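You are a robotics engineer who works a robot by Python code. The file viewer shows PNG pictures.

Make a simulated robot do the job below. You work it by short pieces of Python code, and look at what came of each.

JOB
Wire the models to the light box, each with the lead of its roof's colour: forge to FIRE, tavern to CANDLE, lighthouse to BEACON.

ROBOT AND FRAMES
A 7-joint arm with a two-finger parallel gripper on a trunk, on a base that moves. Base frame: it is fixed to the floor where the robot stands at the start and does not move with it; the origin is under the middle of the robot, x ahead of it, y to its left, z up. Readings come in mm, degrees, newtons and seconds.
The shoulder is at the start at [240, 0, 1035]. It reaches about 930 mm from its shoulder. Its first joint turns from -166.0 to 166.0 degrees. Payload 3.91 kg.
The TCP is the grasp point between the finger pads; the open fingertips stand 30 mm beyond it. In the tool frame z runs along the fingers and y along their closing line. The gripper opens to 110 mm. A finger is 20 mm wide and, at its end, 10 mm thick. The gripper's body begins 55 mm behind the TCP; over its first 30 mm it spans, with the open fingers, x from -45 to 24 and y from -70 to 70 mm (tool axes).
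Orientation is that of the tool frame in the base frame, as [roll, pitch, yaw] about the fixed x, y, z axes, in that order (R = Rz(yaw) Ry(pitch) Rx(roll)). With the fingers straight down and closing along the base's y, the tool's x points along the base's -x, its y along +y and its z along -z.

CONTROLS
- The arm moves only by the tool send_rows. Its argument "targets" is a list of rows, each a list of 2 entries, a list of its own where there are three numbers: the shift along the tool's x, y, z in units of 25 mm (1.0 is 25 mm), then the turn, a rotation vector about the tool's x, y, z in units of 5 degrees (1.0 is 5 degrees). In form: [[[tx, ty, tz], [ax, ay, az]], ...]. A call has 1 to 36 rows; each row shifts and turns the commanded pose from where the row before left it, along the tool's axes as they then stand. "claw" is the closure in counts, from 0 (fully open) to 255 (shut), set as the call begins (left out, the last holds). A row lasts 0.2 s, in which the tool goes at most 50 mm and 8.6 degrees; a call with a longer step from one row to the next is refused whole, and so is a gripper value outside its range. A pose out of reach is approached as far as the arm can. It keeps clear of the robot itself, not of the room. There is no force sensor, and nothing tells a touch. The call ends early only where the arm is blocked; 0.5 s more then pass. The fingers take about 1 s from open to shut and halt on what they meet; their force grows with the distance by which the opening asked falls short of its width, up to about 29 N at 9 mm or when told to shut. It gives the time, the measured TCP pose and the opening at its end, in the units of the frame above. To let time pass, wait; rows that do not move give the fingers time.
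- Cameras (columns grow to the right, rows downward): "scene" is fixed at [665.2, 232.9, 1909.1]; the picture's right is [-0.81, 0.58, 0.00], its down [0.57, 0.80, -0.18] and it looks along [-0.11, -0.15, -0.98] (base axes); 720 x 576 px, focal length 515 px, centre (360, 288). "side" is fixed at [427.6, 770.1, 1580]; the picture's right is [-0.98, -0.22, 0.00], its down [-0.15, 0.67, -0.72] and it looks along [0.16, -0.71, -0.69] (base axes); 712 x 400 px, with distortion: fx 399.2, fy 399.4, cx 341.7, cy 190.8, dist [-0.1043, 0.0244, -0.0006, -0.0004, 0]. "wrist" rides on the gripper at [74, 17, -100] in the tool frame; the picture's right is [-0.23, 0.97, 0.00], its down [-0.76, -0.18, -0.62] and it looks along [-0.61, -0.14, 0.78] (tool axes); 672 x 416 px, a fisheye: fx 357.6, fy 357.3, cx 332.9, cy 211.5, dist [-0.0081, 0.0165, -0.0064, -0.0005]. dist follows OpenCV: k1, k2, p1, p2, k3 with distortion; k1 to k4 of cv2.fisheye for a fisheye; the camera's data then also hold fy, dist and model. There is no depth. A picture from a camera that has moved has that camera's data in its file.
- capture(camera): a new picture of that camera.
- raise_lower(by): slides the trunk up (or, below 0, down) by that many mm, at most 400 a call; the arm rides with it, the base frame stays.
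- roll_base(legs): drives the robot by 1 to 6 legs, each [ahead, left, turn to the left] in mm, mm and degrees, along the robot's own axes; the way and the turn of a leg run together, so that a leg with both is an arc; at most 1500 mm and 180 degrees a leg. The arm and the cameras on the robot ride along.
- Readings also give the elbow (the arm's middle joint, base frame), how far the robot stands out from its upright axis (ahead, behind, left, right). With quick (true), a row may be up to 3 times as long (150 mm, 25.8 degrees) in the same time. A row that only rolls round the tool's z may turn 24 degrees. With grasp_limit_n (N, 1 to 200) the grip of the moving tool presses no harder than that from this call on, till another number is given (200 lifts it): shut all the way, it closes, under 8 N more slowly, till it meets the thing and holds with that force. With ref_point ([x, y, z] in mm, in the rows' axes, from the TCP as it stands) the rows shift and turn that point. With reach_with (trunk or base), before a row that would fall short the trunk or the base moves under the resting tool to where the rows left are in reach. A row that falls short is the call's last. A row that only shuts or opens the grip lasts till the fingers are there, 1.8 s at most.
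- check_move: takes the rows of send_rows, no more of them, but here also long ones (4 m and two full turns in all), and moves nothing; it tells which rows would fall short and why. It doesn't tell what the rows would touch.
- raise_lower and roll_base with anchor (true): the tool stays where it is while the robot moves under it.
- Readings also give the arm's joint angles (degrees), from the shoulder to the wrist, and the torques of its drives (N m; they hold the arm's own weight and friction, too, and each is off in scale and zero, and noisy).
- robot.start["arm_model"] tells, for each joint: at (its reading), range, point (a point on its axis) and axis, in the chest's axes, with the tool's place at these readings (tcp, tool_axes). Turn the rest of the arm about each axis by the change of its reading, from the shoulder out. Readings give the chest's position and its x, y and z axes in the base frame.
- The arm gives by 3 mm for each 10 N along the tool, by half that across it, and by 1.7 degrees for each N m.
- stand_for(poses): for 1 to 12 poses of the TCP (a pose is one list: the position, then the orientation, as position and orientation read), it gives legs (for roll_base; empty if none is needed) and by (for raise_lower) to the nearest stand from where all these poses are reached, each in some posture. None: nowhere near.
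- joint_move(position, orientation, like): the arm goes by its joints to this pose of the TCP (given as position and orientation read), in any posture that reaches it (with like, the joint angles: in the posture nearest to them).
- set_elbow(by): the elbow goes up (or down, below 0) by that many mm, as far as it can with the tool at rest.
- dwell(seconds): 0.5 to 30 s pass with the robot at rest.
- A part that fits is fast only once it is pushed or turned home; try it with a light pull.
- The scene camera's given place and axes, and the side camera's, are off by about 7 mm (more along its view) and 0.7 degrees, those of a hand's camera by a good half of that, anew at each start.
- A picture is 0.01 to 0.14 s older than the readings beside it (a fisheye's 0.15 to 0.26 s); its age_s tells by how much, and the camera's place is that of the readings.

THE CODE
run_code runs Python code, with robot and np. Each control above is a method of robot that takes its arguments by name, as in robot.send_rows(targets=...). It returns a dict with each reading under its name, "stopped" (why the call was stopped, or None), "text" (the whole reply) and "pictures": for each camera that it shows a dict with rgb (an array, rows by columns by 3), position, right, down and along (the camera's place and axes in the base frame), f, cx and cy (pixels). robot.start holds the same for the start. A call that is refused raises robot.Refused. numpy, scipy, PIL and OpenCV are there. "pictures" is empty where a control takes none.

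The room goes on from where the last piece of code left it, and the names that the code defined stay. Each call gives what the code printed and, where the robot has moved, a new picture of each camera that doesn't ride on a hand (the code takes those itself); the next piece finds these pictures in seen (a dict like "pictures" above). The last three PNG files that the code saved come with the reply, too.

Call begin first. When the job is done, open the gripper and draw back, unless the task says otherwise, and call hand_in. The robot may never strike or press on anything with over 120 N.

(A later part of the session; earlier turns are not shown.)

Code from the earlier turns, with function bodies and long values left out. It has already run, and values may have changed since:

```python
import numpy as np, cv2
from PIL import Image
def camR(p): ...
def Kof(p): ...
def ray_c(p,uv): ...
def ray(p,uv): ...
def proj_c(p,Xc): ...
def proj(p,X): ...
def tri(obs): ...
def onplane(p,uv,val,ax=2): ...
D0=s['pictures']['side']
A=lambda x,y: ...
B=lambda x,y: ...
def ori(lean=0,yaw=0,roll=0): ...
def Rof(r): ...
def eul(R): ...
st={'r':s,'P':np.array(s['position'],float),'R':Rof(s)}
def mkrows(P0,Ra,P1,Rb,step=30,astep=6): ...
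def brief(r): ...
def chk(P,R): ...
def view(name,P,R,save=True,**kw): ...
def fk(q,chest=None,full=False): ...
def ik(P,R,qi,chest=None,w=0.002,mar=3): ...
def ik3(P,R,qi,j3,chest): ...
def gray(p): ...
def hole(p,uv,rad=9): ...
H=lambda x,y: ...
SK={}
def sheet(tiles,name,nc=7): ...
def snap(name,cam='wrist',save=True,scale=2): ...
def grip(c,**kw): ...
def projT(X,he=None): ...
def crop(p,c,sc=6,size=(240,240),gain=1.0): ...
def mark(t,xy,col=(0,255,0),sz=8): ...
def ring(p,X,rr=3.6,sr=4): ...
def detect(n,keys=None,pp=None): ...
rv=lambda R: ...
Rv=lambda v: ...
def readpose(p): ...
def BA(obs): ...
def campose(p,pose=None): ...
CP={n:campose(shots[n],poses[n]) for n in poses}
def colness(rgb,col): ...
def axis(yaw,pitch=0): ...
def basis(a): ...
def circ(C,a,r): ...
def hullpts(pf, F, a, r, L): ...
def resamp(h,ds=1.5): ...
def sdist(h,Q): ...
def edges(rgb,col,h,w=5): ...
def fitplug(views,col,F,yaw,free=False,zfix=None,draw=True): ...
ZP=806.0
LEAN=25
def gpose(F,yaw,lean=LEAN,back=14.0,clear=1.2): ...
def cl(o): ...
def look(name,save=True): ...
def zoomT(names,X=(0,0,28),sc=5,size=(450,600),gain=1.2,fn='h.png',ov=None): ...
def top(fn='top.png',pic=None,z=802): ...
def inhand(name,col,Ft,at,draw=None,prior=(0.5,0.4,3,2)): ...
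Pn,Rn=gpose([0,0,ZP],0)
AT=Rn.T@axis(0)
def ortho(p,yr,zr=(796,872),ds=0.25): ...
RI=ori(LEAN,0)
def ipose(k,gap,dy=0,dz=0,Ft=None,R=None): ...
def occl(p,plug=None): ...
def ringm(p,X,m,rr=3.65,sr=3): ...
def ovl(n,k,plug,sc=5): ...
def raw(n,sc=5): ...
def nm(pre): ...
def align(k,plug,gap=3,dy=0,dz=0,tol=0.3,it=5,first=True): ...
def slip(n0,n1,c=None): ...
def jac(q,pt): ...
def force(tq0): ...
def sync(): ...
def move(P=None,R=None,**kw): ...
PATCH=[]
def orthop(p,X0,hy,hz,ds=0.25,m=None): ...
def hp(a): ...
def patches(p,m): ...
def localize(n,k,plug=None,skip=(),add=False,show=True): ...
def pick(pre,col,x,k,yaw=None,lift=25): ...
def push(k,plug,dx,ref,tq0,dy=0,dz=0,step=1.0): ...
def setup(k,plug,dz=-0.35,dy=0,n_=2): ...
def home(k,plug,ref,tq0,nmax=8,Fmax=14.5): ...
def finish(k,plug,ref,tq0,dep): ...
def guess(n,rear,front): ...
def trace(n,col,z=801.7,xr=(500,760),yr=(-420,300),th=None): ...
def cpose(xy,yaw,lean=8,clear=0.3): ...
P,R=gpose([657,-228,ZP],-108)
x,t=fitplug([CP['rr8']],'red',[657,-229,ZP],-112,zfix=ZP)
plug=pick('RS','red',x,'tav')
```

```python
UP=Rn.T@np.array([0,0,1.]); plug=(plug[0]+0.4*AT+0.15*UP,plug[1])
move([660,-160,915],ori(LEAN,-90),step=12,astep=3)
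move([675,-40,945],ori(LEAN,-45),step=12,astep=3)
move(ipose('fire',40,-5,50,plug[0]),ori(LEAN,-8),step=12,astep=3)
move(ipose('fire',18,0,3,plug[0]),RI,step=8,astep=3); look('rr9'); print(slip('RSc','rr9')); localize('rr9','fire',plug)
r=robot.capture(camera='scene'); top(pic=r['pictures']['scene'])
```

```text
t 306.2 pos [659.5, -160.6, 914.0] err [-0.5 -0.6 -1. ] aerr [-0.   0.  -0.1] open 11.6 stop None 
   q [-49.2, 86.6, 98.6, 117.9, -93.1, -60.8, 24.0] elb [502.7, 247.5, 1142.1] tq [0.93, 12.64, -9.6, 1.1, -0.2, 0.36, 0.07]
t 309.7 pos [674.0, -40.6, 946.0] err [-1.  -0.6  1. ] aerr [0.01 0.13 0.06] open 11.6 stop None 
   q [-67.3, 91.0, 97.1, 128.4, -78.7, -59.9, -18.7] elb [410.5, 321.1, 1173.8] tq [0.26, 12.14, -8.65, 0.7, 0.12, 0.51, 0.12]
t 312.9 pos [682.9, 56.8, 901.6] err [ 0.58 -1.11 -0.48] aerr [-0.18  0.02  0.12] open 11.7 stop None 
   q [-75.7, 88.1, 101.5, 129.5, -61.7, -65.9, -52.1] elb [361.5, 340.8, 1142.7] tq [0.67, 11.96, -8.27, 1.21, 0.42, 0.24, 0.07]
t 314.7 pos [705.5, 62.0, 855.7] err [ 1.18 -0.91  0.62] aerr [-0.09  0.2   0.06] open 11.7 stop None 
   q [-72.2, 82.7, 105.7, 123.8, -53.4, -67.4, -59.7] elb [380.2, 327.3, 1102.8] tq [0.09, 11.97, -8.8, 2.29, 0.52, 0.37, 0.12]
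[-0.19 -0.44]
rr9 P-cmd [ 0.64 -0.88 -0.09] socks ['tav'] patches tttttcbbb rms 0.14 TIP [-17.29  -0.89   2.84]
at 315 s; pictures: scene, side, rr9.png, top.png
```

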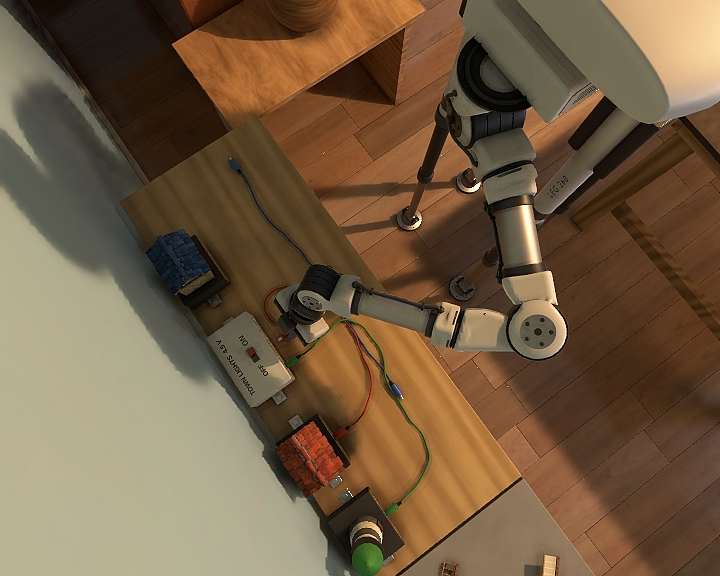

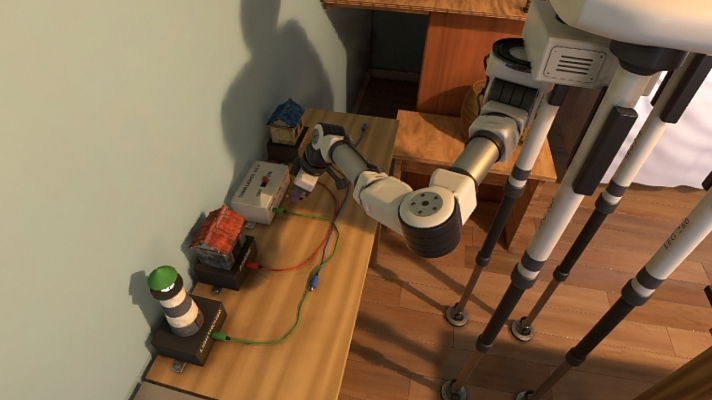

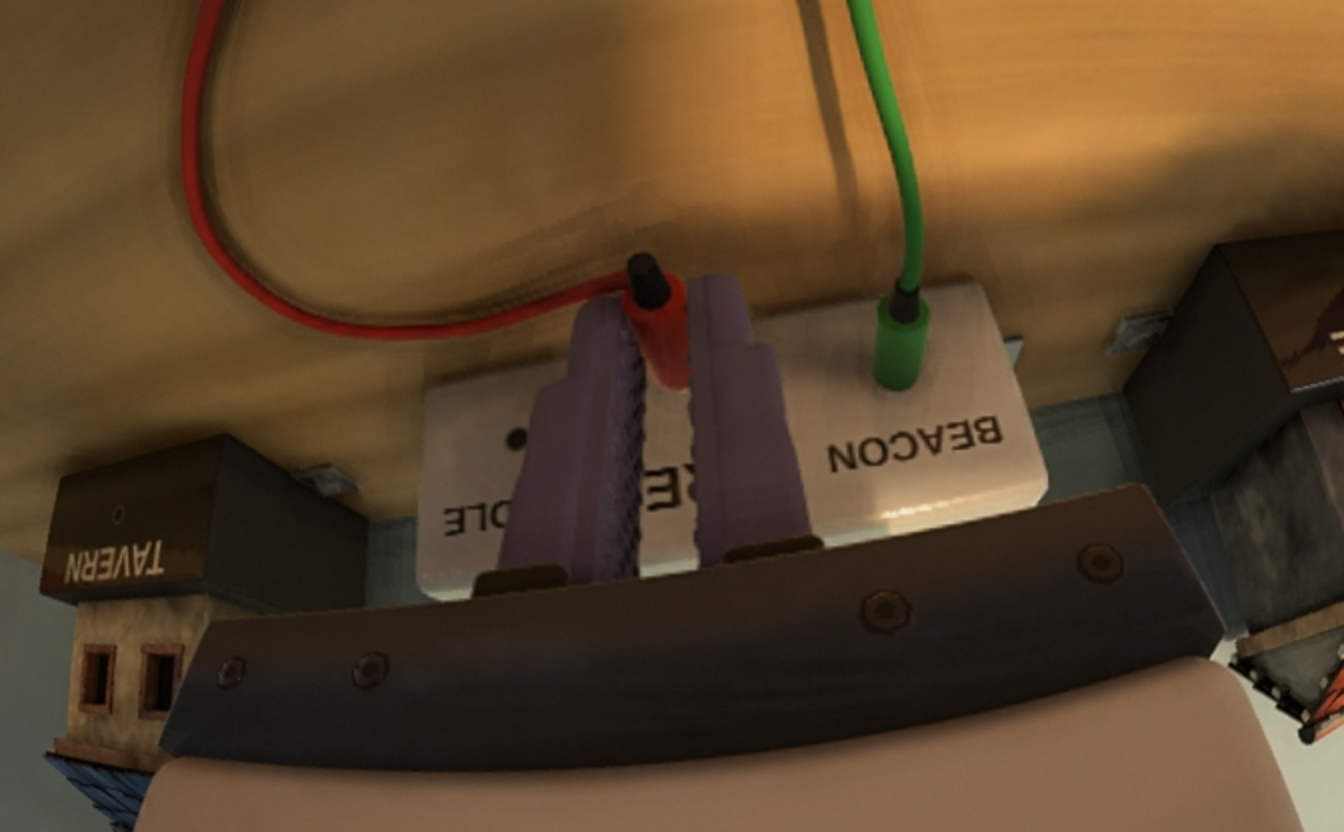

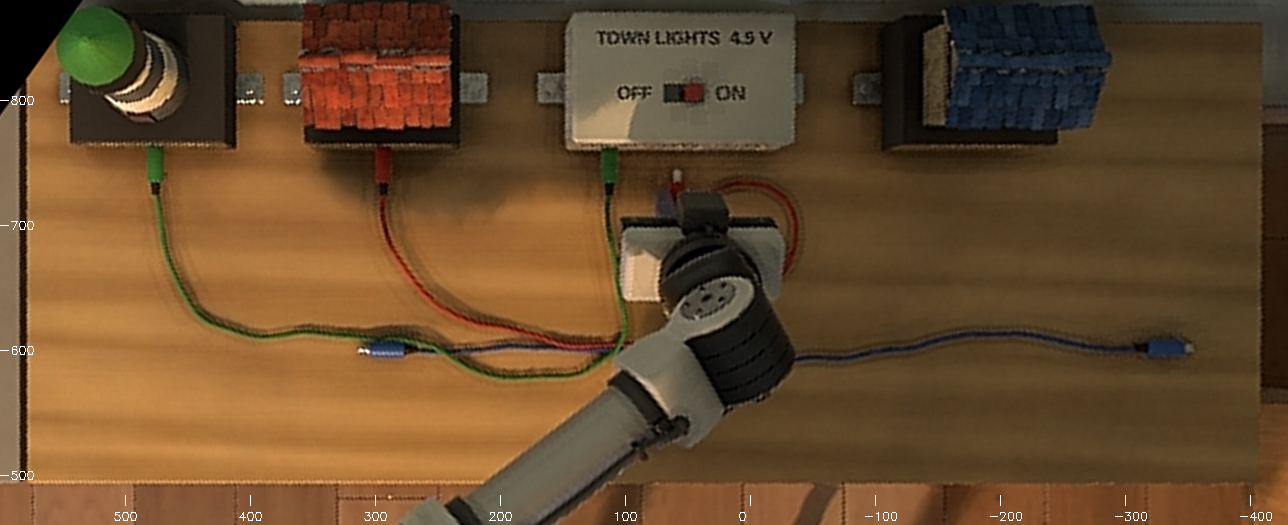

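```python
ref,tq0,Ps=setup('fire',plug,dz=-0.4); print('slip',slip('RSc',ref)); d=Ps-st['P']
n1,F,sl,tip=push('fire',plug,2.5,ref,tq0,d[1],d[2]); n2,F,sl,tip=push('fire',plug,3,ref,tq0)
sheet([ovl(ref,'fire',plug),raw(n1),raw(n2)],'h.png',3)
```

```text
fire_1 P-cmd [ 0.39 -0.95 -0.38] socks ['cand', 'tav'] patches ttttttcbbb rms 0.12 TIP [-3.04 -0.99 -0.85]
fire_2 P-cmd [ 0.64 -0.96  0.08] socks ['cand', 'tav'] patches ttttttcbbb rms 0.10 TIP [-1.29  0.02  0.08]
slip [-0.19 -0.44]
fire_3 P-cmd [ 0.76 -0.72 -0.27] socks ['cand', 'tav'] patches ttttttccbbb rms 0.12 TIP [ 1.28  0.21 -0.59]
     cmd depth 0.6 slip [0.06 0.19] F [1.57 0.85 0.66]
fire_4 P-cmd [-0.63 -0.73 -0.24] socks ['cand', 'tav'] patches ttttttccbbb rms 0.09 TIP [ 2.9   0.2  -0.53]
     cmd depth 3.6 slip [0.31 0.06] F [3.63 0.95 0.3 ]
at 322 s; pictures: scene, side, h.png
```

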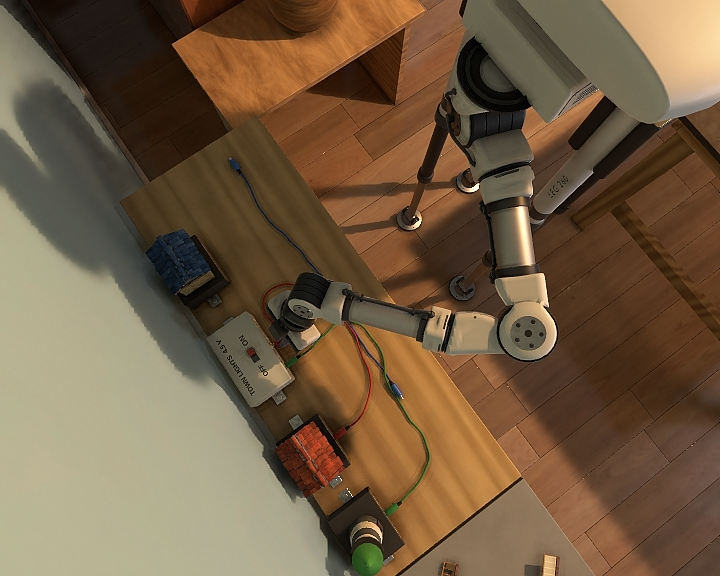

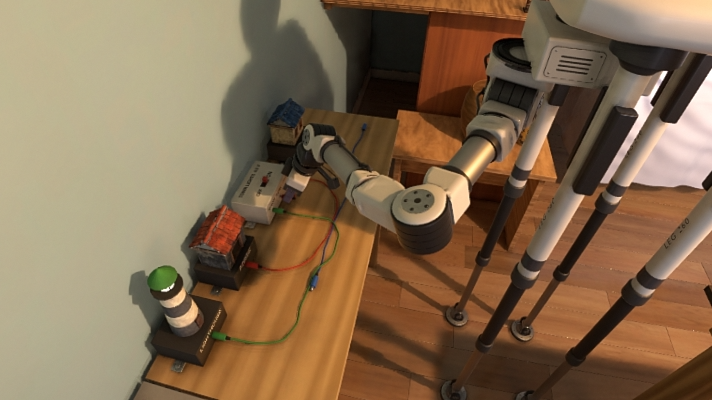

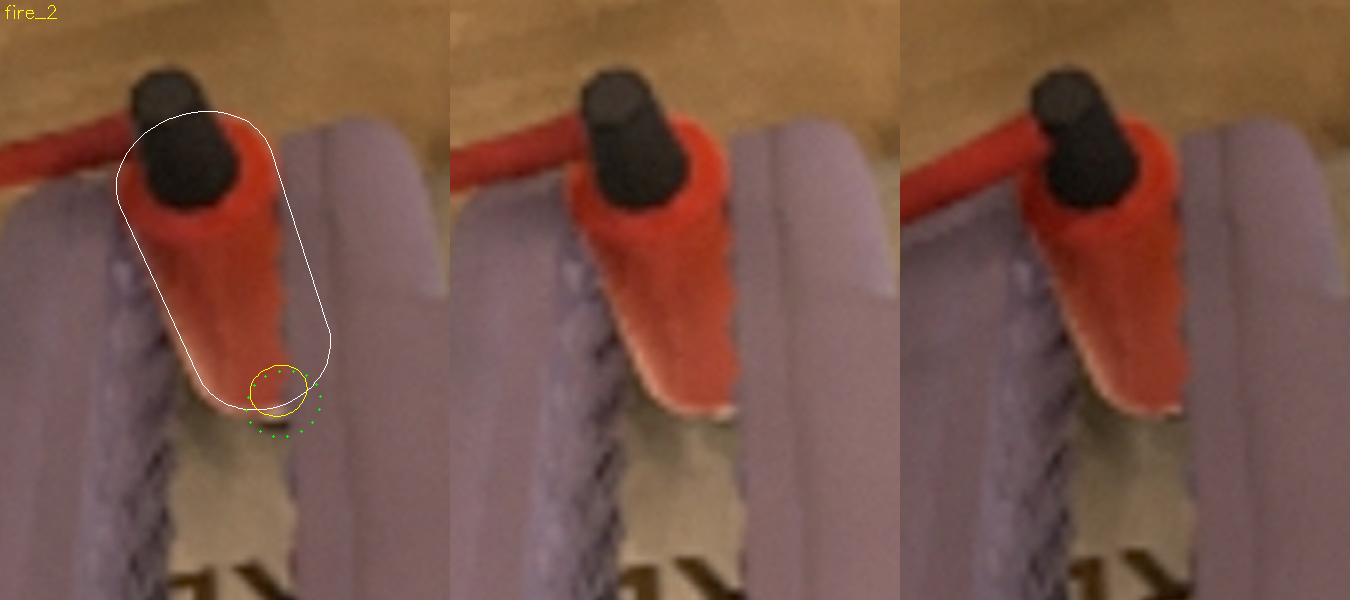

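```python
tip=home('fire',plug,ref,tq0)
```

```text
fire_5 P-cmd [-1.22 -0.69 -0.2 ] socks ['cand', 'tav'] patches tttttccbbb rms 0.09 TIP [ 4.23  0.17 -0.61]
     cmd depth 5.6 slip [0.31 0.06] F [5.11 1.53 0.47]
fire_6 P-cmd [-2.04 -0.74 -0.02] socks ['cand', 'tav'] patches tttttccbbb rms 0.11 TIP [ 5.3   0.15 -0.59]
     cmd depth 7.6 slip [0.31 0.19] F [ 7.99  1.47 -0.26]
fire_7 P-cmd [-2.03 -0.69 -0.16] socks ['cand', 'tav'] patches tttttccbbb rms 0.10 TIP [ 7.38  0.13 -0.61]
     cmd depth 9.6 slip [0.31 0.06] F [6.76 1.93 0.22]
fire_8 P-cmd [-1.8  -0.73 -0.16] socks ['cand', 'tav'] patches tttccbbb rms 0.11 TIP [ 9.61  0.09 -0.63]
     cmd depth 11.6 slip [0.31 0.06] F [ 7.05  1.7  -0.3 ]
fire_9 P-cmd [-3.24 -0.78 -0.01] socks ['cand', 'tav'] patches ttttccbbb rms 0.14 TIP [10.    0.08 -0.7 ]
     cmd depth 13.6 slip [0.31 0.19] F [9.7  1.67 1.45]
fire_10 P-cmd [-5.13 -0.92  0.22] socks ['cand', 'tav'] patches ccbbb rms 0.12 TIP [ 9.94  0.07 -0.72]
     cmd depth 15.6 slip [0.31 0.06] F [16.48  0.22  1.38]
at 330 s; pictures: scene, side, h.png
```

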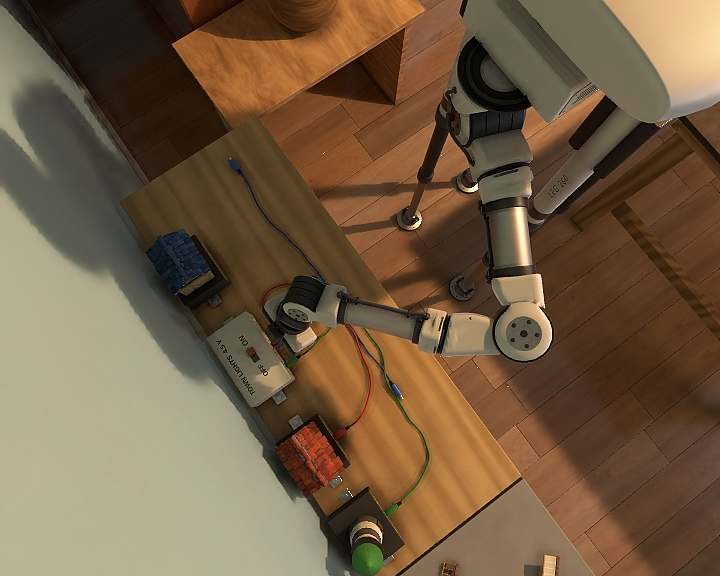

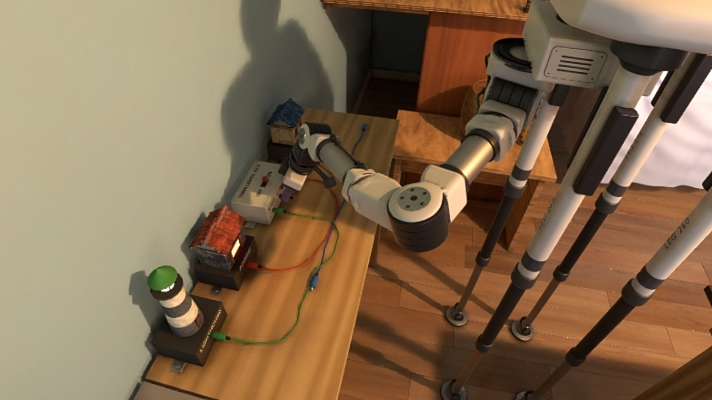

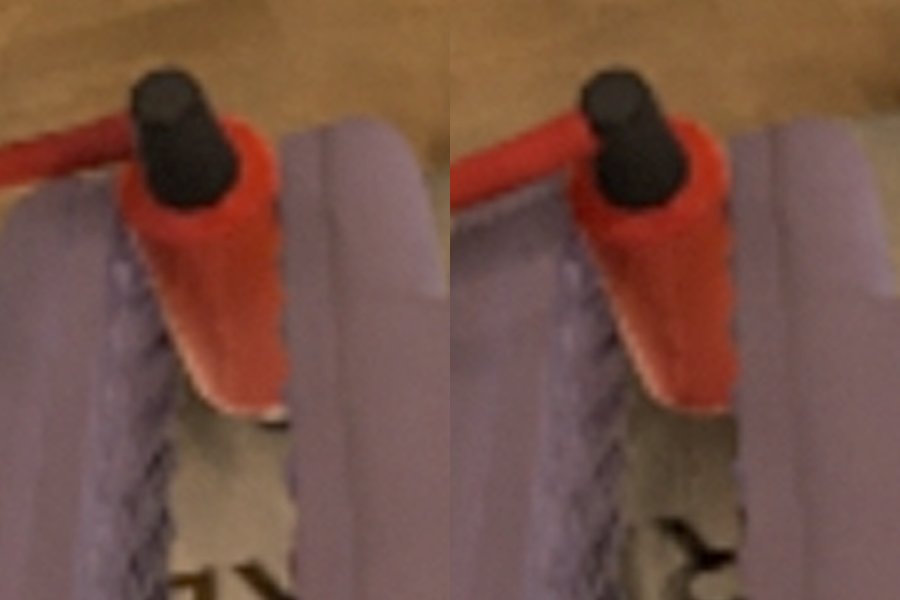

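```python
n3=finish('fire',plug,ref,tq0,9.4)
move([660,-20,930],ori(LEAN,-20),step=20,astep=4)
move([605,-305,890],ori(LEAN,-90),step=25,astep=5,claw=cl(34)); look('br1')
r=robot.capture(camera='scene'); top(pic=r['pictures']['scene'])
```

```text
fire_11 P-cmd [ 1.25 -0.73 -0.26] socks ['cand', 'tav'] patches ttttccbbb rms 0.11 TIP [ 9.79  0.1  -0.51]
     cmd depth 8.6 slip [0.31 0.06] F [-1.59  2.58  2.76]
fire_12 P-cmd [-3.24 -0.86  0.09] socks ['cand', 'tav'] patches ccbbb rms 0.12 TIP [ 9.94  0.07 -0.65]
     cmd depth 13.6 slip [0.31 0.19] F [11.31  1.21  2.44]
fire_13 P-cmd [-0.38 -0.76 -0.11] socks ['cand', 'tav'] patches ttttccbbb rms 0.12 TIP [ 9.81  0.1  -0.56]
     cmd depth 10.4 slip [0.31 0.06] F [2.06 2.21 2.66]
open 31.7
fire_15 P-cmd [ 0.53 -0.82  0.95] socks ['cand', 'tav'] patches tttttcffbb rms 0.10
t 341.1 pos [661.9, -21.4, 929.9] err [ 1.9 -1.4 -0.1] aerr [0.2  0.03 0.18] open 31.7 stop None 
   q [-68.7, 87.0, 97.5, 134.4, -63.6, -70.1, -50.0] elb [401.7, 321.9, 1142.8] tq [0.23, 11.35, -8.63, 0.77, 0.3, 0.31, 0.13]
t 344.4 pos [603.8, -305.3, 890.9] err [-1.2 -0.3  0.9] aerr [ 0.2  -0.09 -0.06] open 33.9 stop None 
   q [-28.4, 83.3, 98.4, 117.6, -80.2, -61.0, 0.1] elb [568.3, 141.2, 1108.5] tq [0.08, 13.25, -9.49, 1.48, 0.02, 0.48, 0.13]
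at 345 s; pictures: scene, side, h.png, br1.png, top.png
```

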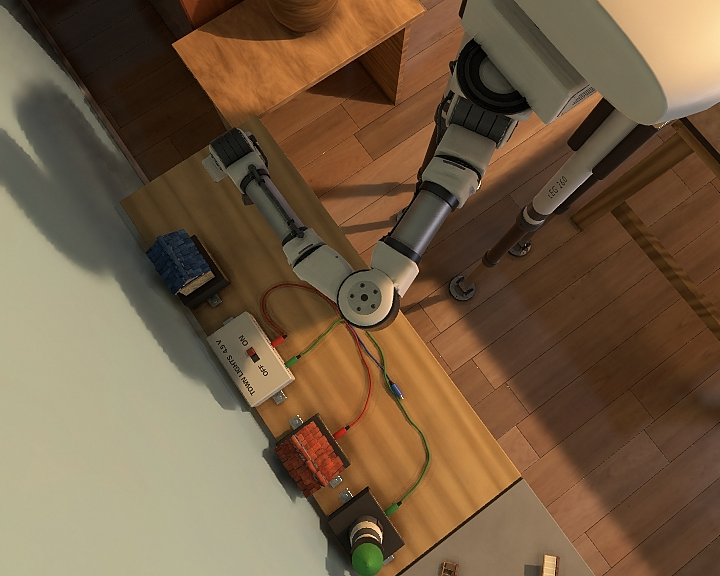

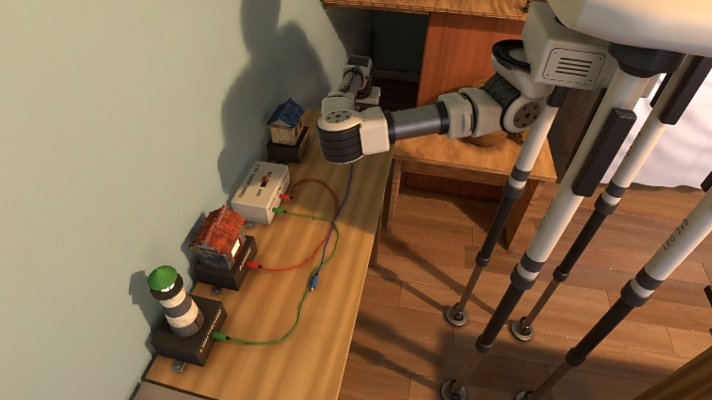

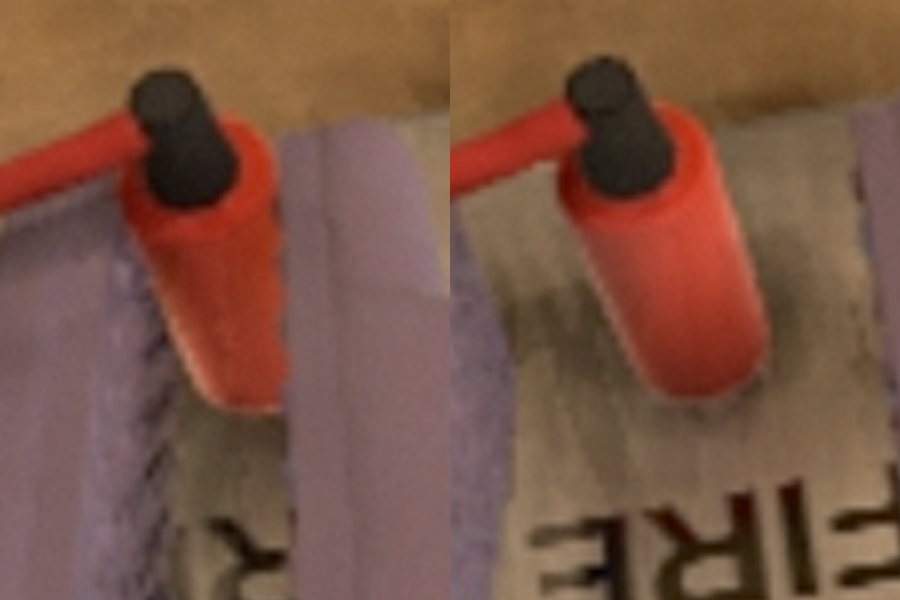

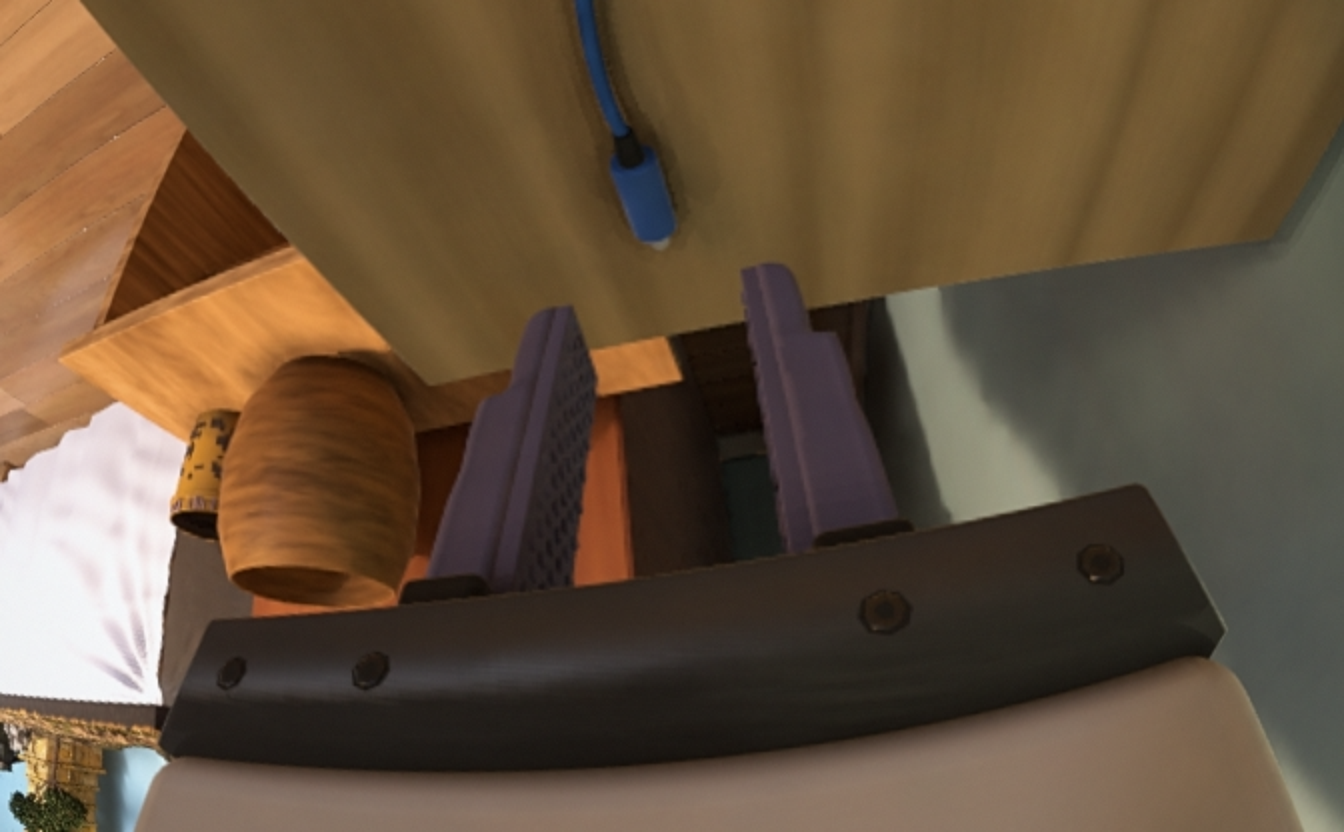

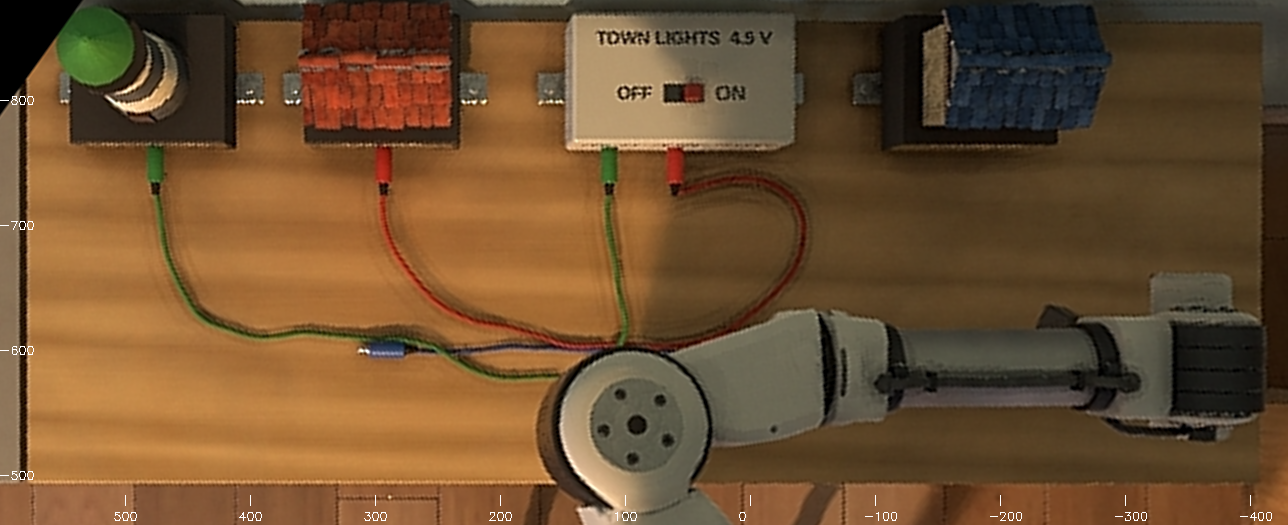

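```python
print('vase',tri([(CP['br1'],H(312,583)),(CP['rr1'],H(45,566))]))
print('cabinet edge',[ (n,ray(CP[n],H(*xy))) for n,xy in (('br1',(628,500)),('rr1',(292,570)))])
o1,d1=ray(CP['br1'],H(628,500)); o2,d2=ray(CP['rr1'],H(292,570)); tt=np.linalg.solve(np.c_[d1[:2],-d2[:2]],(o2-o1)[:2]); print(o1+d1*tt[0])
print('cab front in side',tri([(D0,(424,45)),(CP['br1'],H(628,500))]))
F,yw=guess('br1',(630,160),(655,240)); print(F,yw)
x,t=fitplug([CP['br1']],'blue',F,yw,zfix=ZP)
P,R=gpose(x[:3],x[3]); move(P+[0,0,22],R,step=10); look('br2',False)
x,t2=fitplug([CP['br2']],'blue',x[:3],x[3],zfix=ZP)
plug=pick('BR','blue',x,'tav')
```

```text
vase (array([ 140.19, -774.67,  760.21]), array([0.8, 0.8]))
cabinet edge [('br1', (array([ 623.39, -194.8 ,  949.31]), array([-0.22, -0.91, -0.36]))), ('rr1', (array([651.29,  65.  , 958.53]), array([-0.19, -0.95, -0.25])))]
[ 451.37 -920.81  662.93]
cab front in side (array([  437.43, -1054.62,   710.67]), array([93.98, 93.98]))
[ 599.64 -348.53  806.  ] -91.50739389922074
blue F [ 600.63 -348.36  806.  ] yaw,pitch,r,L [-90.49  -0.03   6.3   27.5 ] med res 0.41
t 346.2 pos [602.2, -322.1, 853.8] err [ 1.34 -0.42 -0.42] aerr [0.3  0.09 0.15] open 33.9 stop None 
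   q [-25.4, 81.1, 101.6, 115.0, -76.7, -58.5, -0.8] elb [575.7, 119.9, 1093.0] tq [0.77, 13.16, -9.15, 1.93, 0.15, 0.52, 0.05]
blue F [ 601.95 -347.31  806.  ] yaw,pitch,r,L [-89.83  -0.09   6.3   27.5 ] med res 0.49
BRa P-cmd [ 0.6  -0.29  0.7 ] socks ['cand'] patches  rms 4.25
blue F [ 601.52 -348.66  806.  ] yaw,pitch,r,L [-89.45  -0.07   6.31  27.5 ] med res 0.47
F in tool [-13.7   -1.07  36.51] nominal [-13.1    0.    35.03] axis [-0.91  0.    0.42]
open 11.5
t 352.7 pos [602.5, -320.9, 857.9] err [ 0.63 -0.27  0.68] aerr [ 0.2   0.09 -0.11] open 11.5 stop None 
   q [-25.7, 81.0, 101.5, 115.2, -76.4, -58.8, -1.3] elb [574.8, 119.2, 1090.4] tq [0.71, 13.42, -9.3, 1.84, 0.02, 0.47, 0.14]
slip [0.19 0.06]
at 353 s; pictures: scene, side, h.png
```

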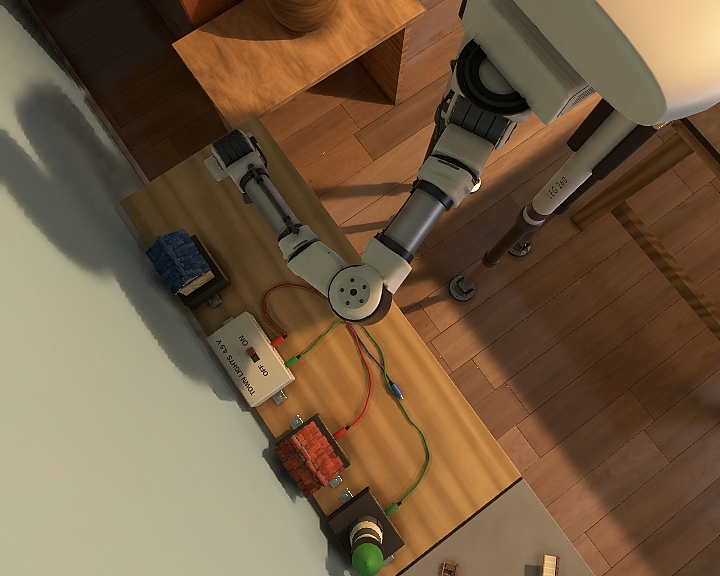

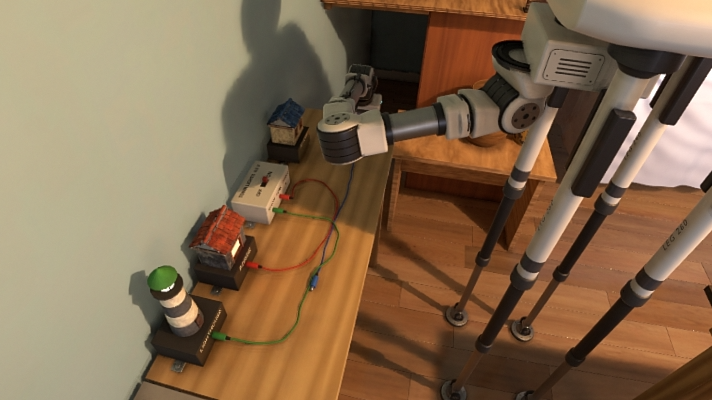

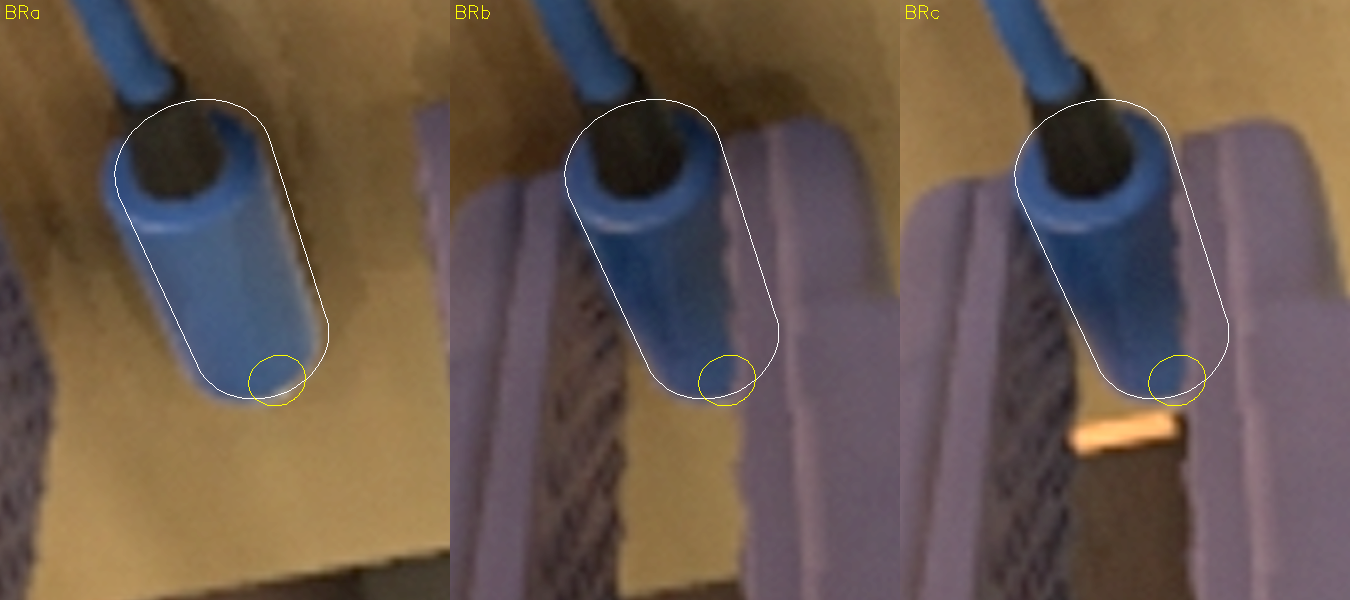

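```python
localize('BRa','tav',skip=('cand',)); p=CP['BRa']; x2,_=fitplug([p],'blue',x[:3],x[3],zfix=ZP); Ft=p['Re'].T@(x2[:3]-p['Pe']); print(Ft); Ft[1]=0; plug=(Ft,plug[1])
chk([585,-600,900],ori(LEAN,-90))
move([592,-430,865],ori(LEAN,-90),step=6)
r=robot.capture(camera='side'); Image.fromarray(r['pictures']['side']['rgb']).crop((180,130,400,370)).resize((880,960),Image.LANCZOS).save('b.png')
r=robot.capture(camera='scene'); top(pic=r['pictures']['scene'])
```

```text
BRa P-cmd [ 0.81 -0.45  0.61] socks [] patches  rms -1.00
blue F [ 601.74 -348.59  806.  ] yaw,pitch,r,L [-89.45  -0.04   6.31  27.5 ] med res 0.44
[-13.52  -0.95  36.34]
every row is in reach
t 357.7 pos [592.5, -430.3, 866.6] err [ 0.5 -0.3  1.6] aerr [-0.1  -0.18 -0.02] open 11.5 stop None 
   q [-8.1, 80.6, 98.0, 103.0, -75.6, -59.6, -7.2] elb [597.0, 14.4, 1089.9] tq [0.72, 14.79, -9.48, 1.58, 0.03, 0.59, 0.16]
at 358 s; pictures: scene, side, b.png, top.png
```

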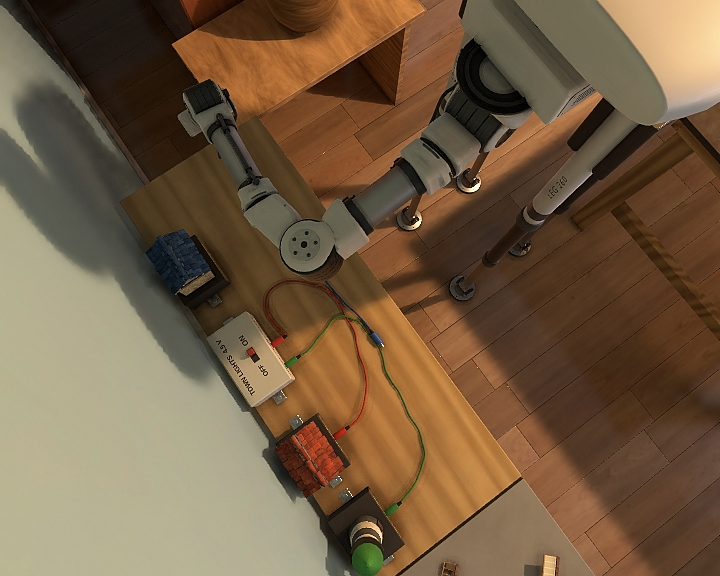

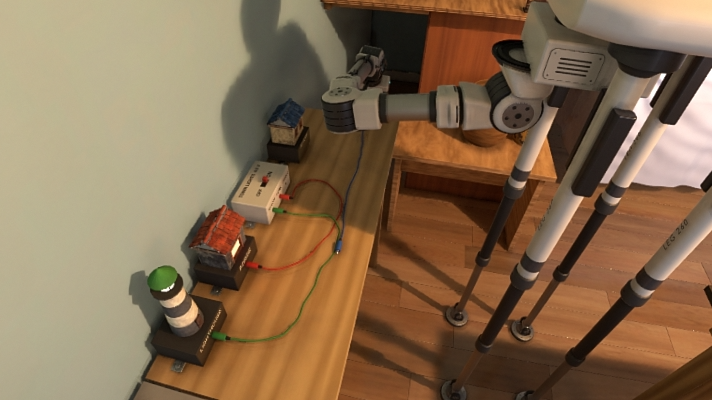

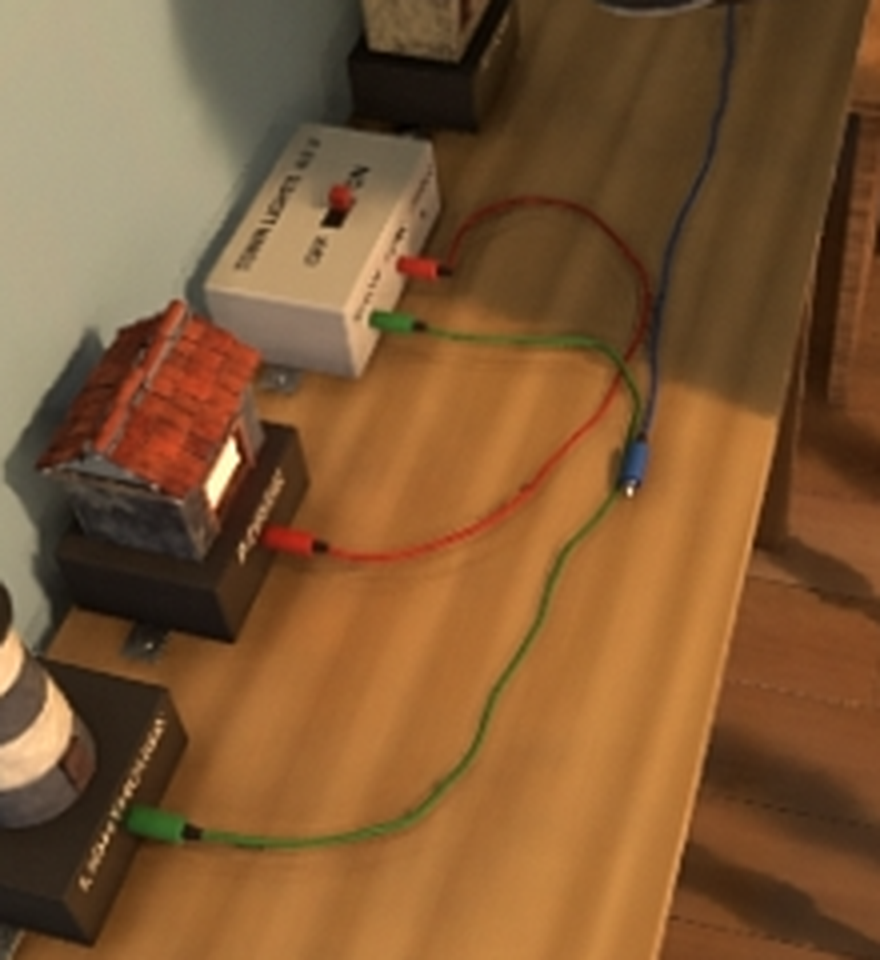

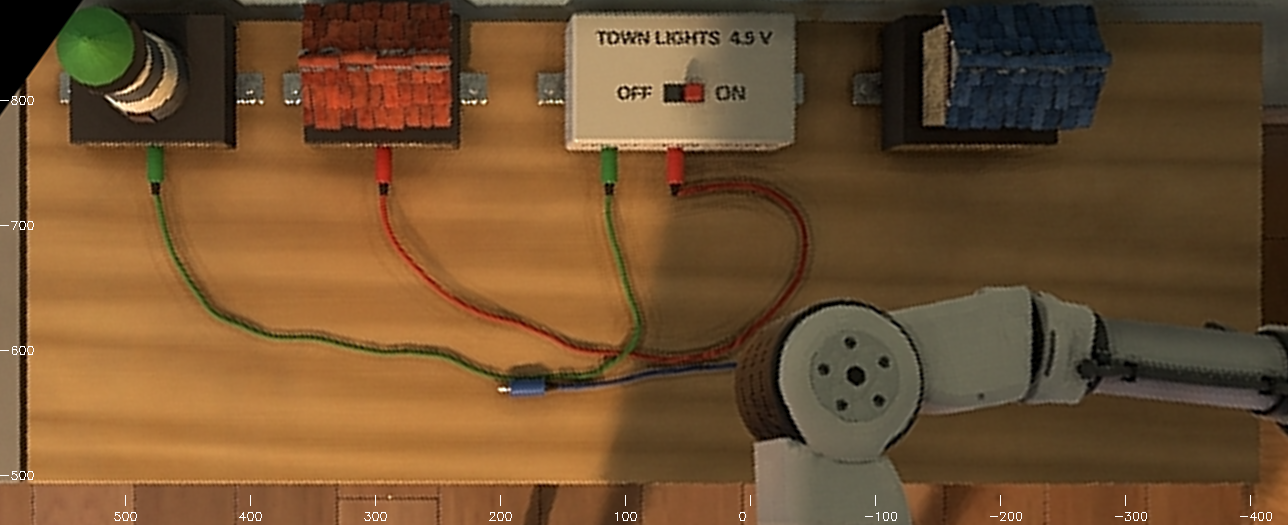

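```python
move([600,-340,862],ori(LEAN,-88),step=8)
move([650,-250,875],ori(LEAN,-50),step=10,astep=3)
r=robot.capture(camera='scene'); top('top0.png',pic=r['pictures']['scene'])
move(ipose('tav',40,-10,15,plug[0]),ori(LEAN,-8),step=10,astep=3)
move(ipose('tav',16,6,0,plug[0]),RI,step=8,astep=3); look('br3'); print(slip('BRc','br3')); localize('br3','tav',plug)
r=robot.capture(camera='scene'); top(pic=r['pictures']['scene'])
```

```text
t 360.5 pos [601.0, -342.3, 861.1] err [ 1.  -2.3 -0.9] aerr [0.1 0.  0.2] open 11.5 stop None 
   q [-22.5, 80.4, 100.5, 113.6, -74.6, -59.5, -5.6] elb [580.0, 102.5, 1088.0] tq [0.83, 13.41, -9.31, 2.0, 0.14, 0.38, 0.08]
t 363.5 pos [650.3, -251.2, 875.4] err [ 0.3 -1.2  0.4] aerr [-0.02 -0.13 -0.06] open 11.4 stop None 
   q [-34.6, 80.6, 100.7, 121.6, -59.6, -66.7, -42.3] elb [551.8, 174.1, 1093.3] tq [0.44, 12.37, -8.84, 2.47, 0.45, 0.31, 0.08]
t 366.6 pos [684.5, -177.2, 867.0] err [ 1.81 -0.33 -0.64] aerr [-0.22 -0.27  0.22] open 11.4 stop None 
   q [-38.5, 77.2, 99.5, 122.7, -49.4, -83.9, -79.2] elb [535.3, 189.7, 1067.2] tq [0.72, 12.42, -9.01, 2.05, 0.61, 0.06, 0.05]
t 368.1 pos [707.3, -161.6, 851.0] err [ 0.61 -0.73 -1.64] aerr [-0.  0.  0.] open 11.4 stop None 
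   q [-38.5, 75.4, 99.7, 118.4, -47.7, -85.1, -82.8] elb [532.7, 190.5, 1058.1] tq [0.72, 12.32, -8.93, 2.56, 0.62, 0.16, 0.14]
[0.56 0.31]
br3 P-cmd [ 0.06 -0.76 -0.37] socks ['cand', 'tav'] patches ccc rms 0.13 TIP [-16.04   5.23  -0.29]
at 369 s; pictures: scene, side, top0.png, br3.png, top.png
```

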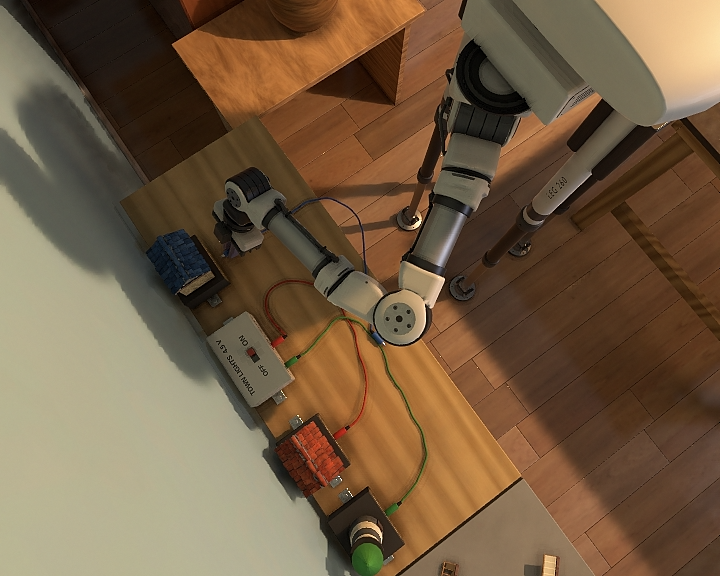

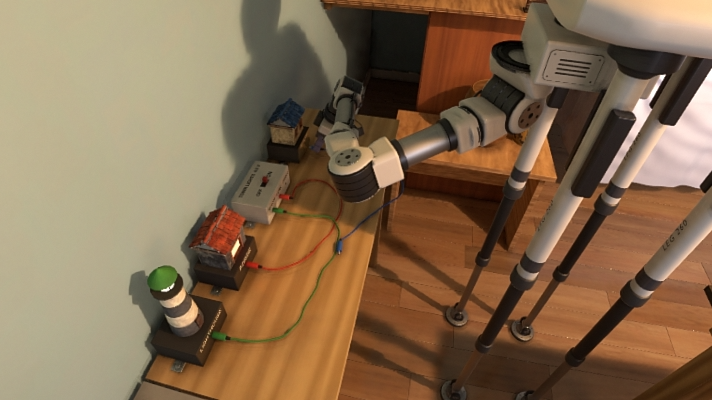

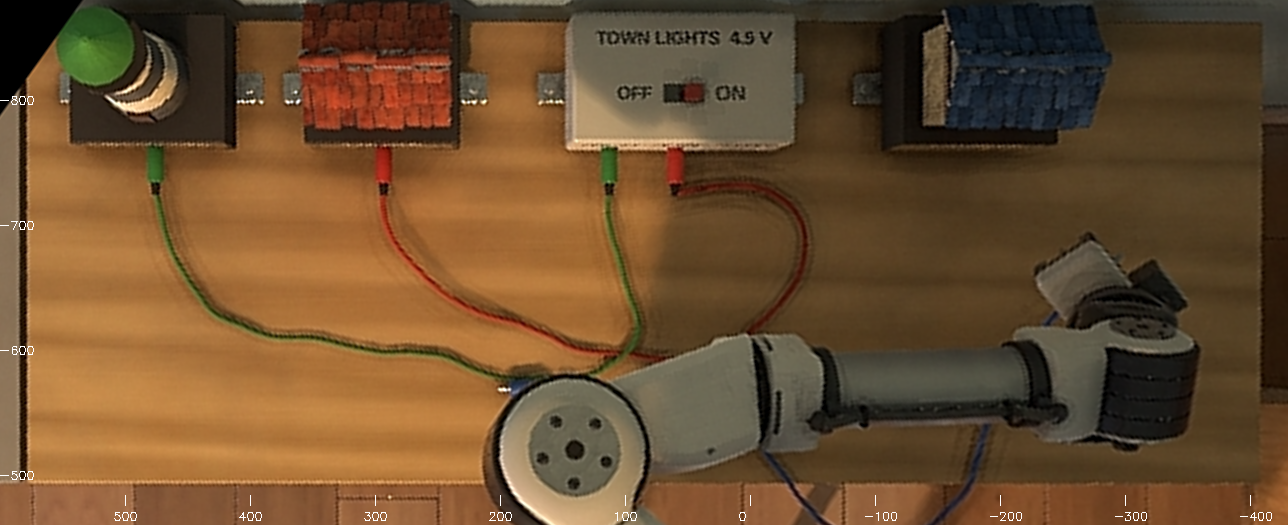

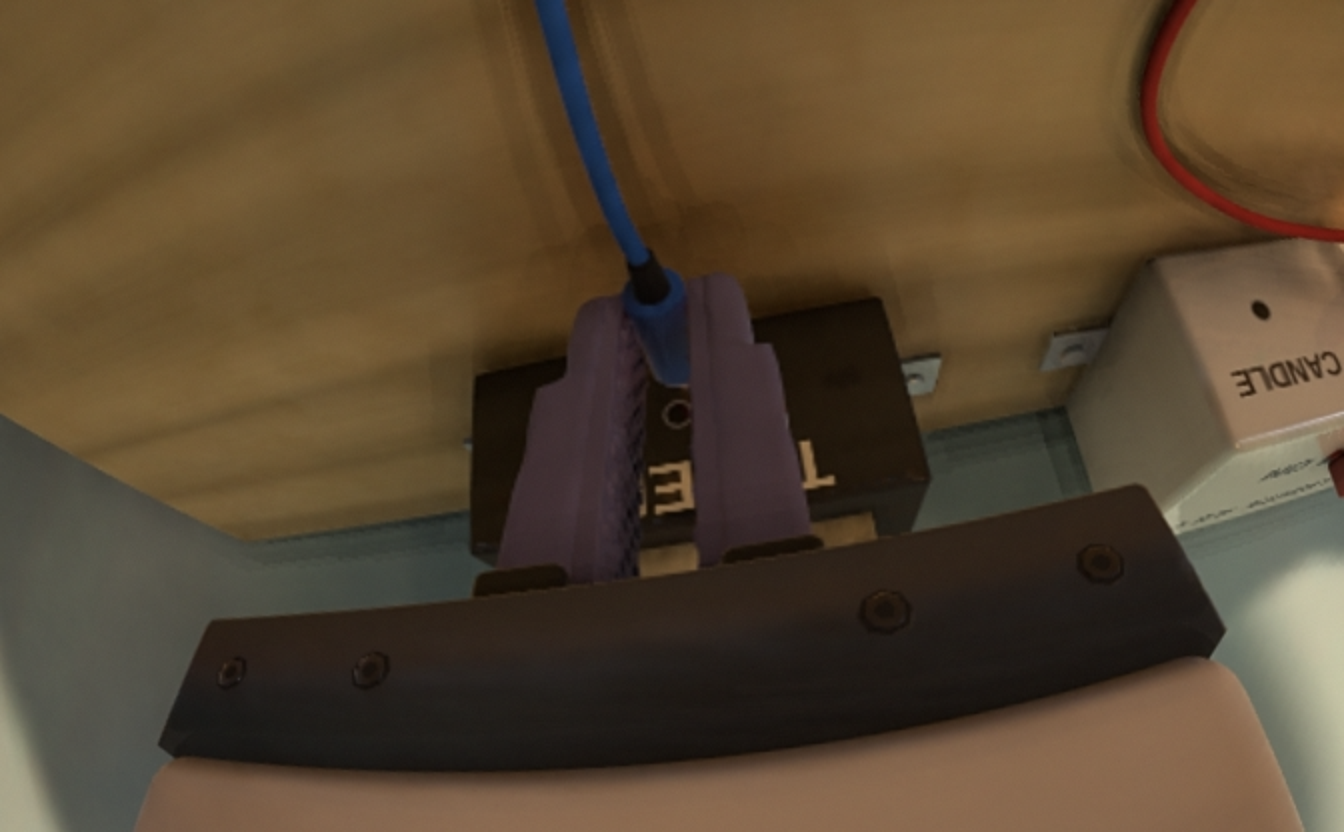

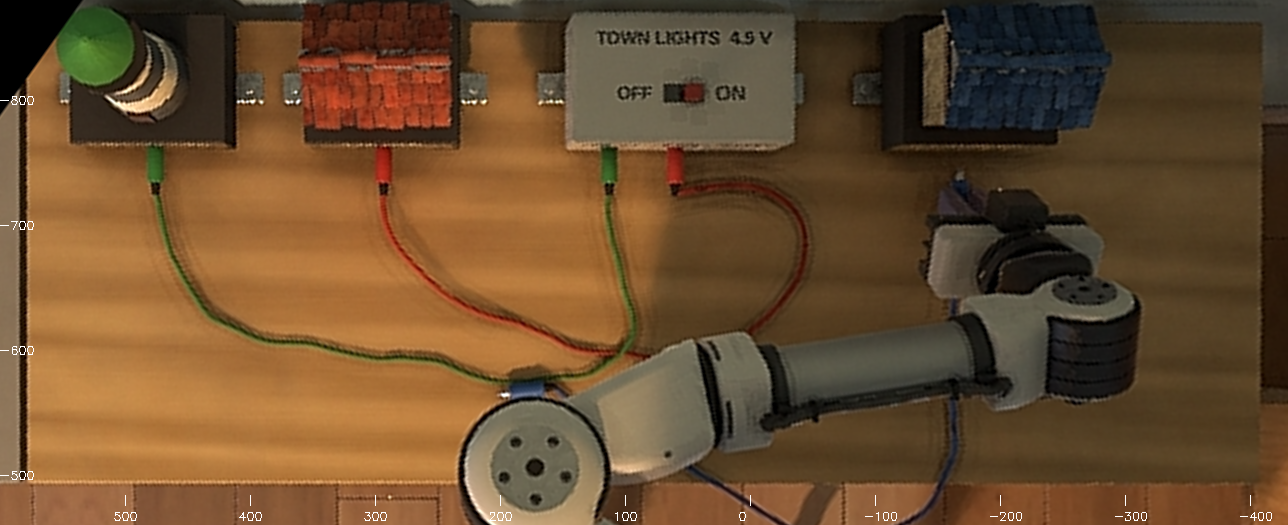

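```python
X0=np.array([SK['tav'][0],-133,846.]); PATCH.append(('tav',X0,hp(orthop(CP['t2'],X0,6.5,7.75)[0])))
plug=(plug[0]+0.3*AT,plug[1])
ref,tq0,Ps=setup('tav',plug,dz=-0.4); print('slip',slip('BRc',ref)); d=Ps-st['P']
n1,F,sl,tip=push('tav',plug,2.5,ref,tq0,d[1],d[2]); n2,F,sl,tip=push('tav',plug,3,ref,tq0)
sheet([ovl(ref,'tav',plug),raw(n1),raw(n2)],'h.png',3)
```

```text
tav_1 P-cmd [ 0.48 -1.1  -0.08] socks ['cand'] patches cct rms 0.10 TIP [-3.14 -1.08 -0.42]
tav_2 P-cmd [-0.15 -1.06  0.77] socks ['cand'] patches cct rms 0.13 TIP [-2.28  0.02  0.47]
slip [0.44 0.19]
tav_3 P-cmd [-0.38 -0.91  0.85] socks ['cand'] patches ct rms 0.13 TIP [-0.05  0.14  0.09]
     cmd depth 0.4 slip [-0.06 -0.19] F [ 0.57 -0.56  0.93]
tav_4 P-cmd [-0.77 -0.98  0.89] socks ['cand'] patches ct rms 0.15 TIP [2.49 0.13 0.03]
     cmd depth 3.4 slip [0.06 0.06] F [ 4.31 -1.78  0.46]
at 375 s; pictures: scene, side, h.png
```

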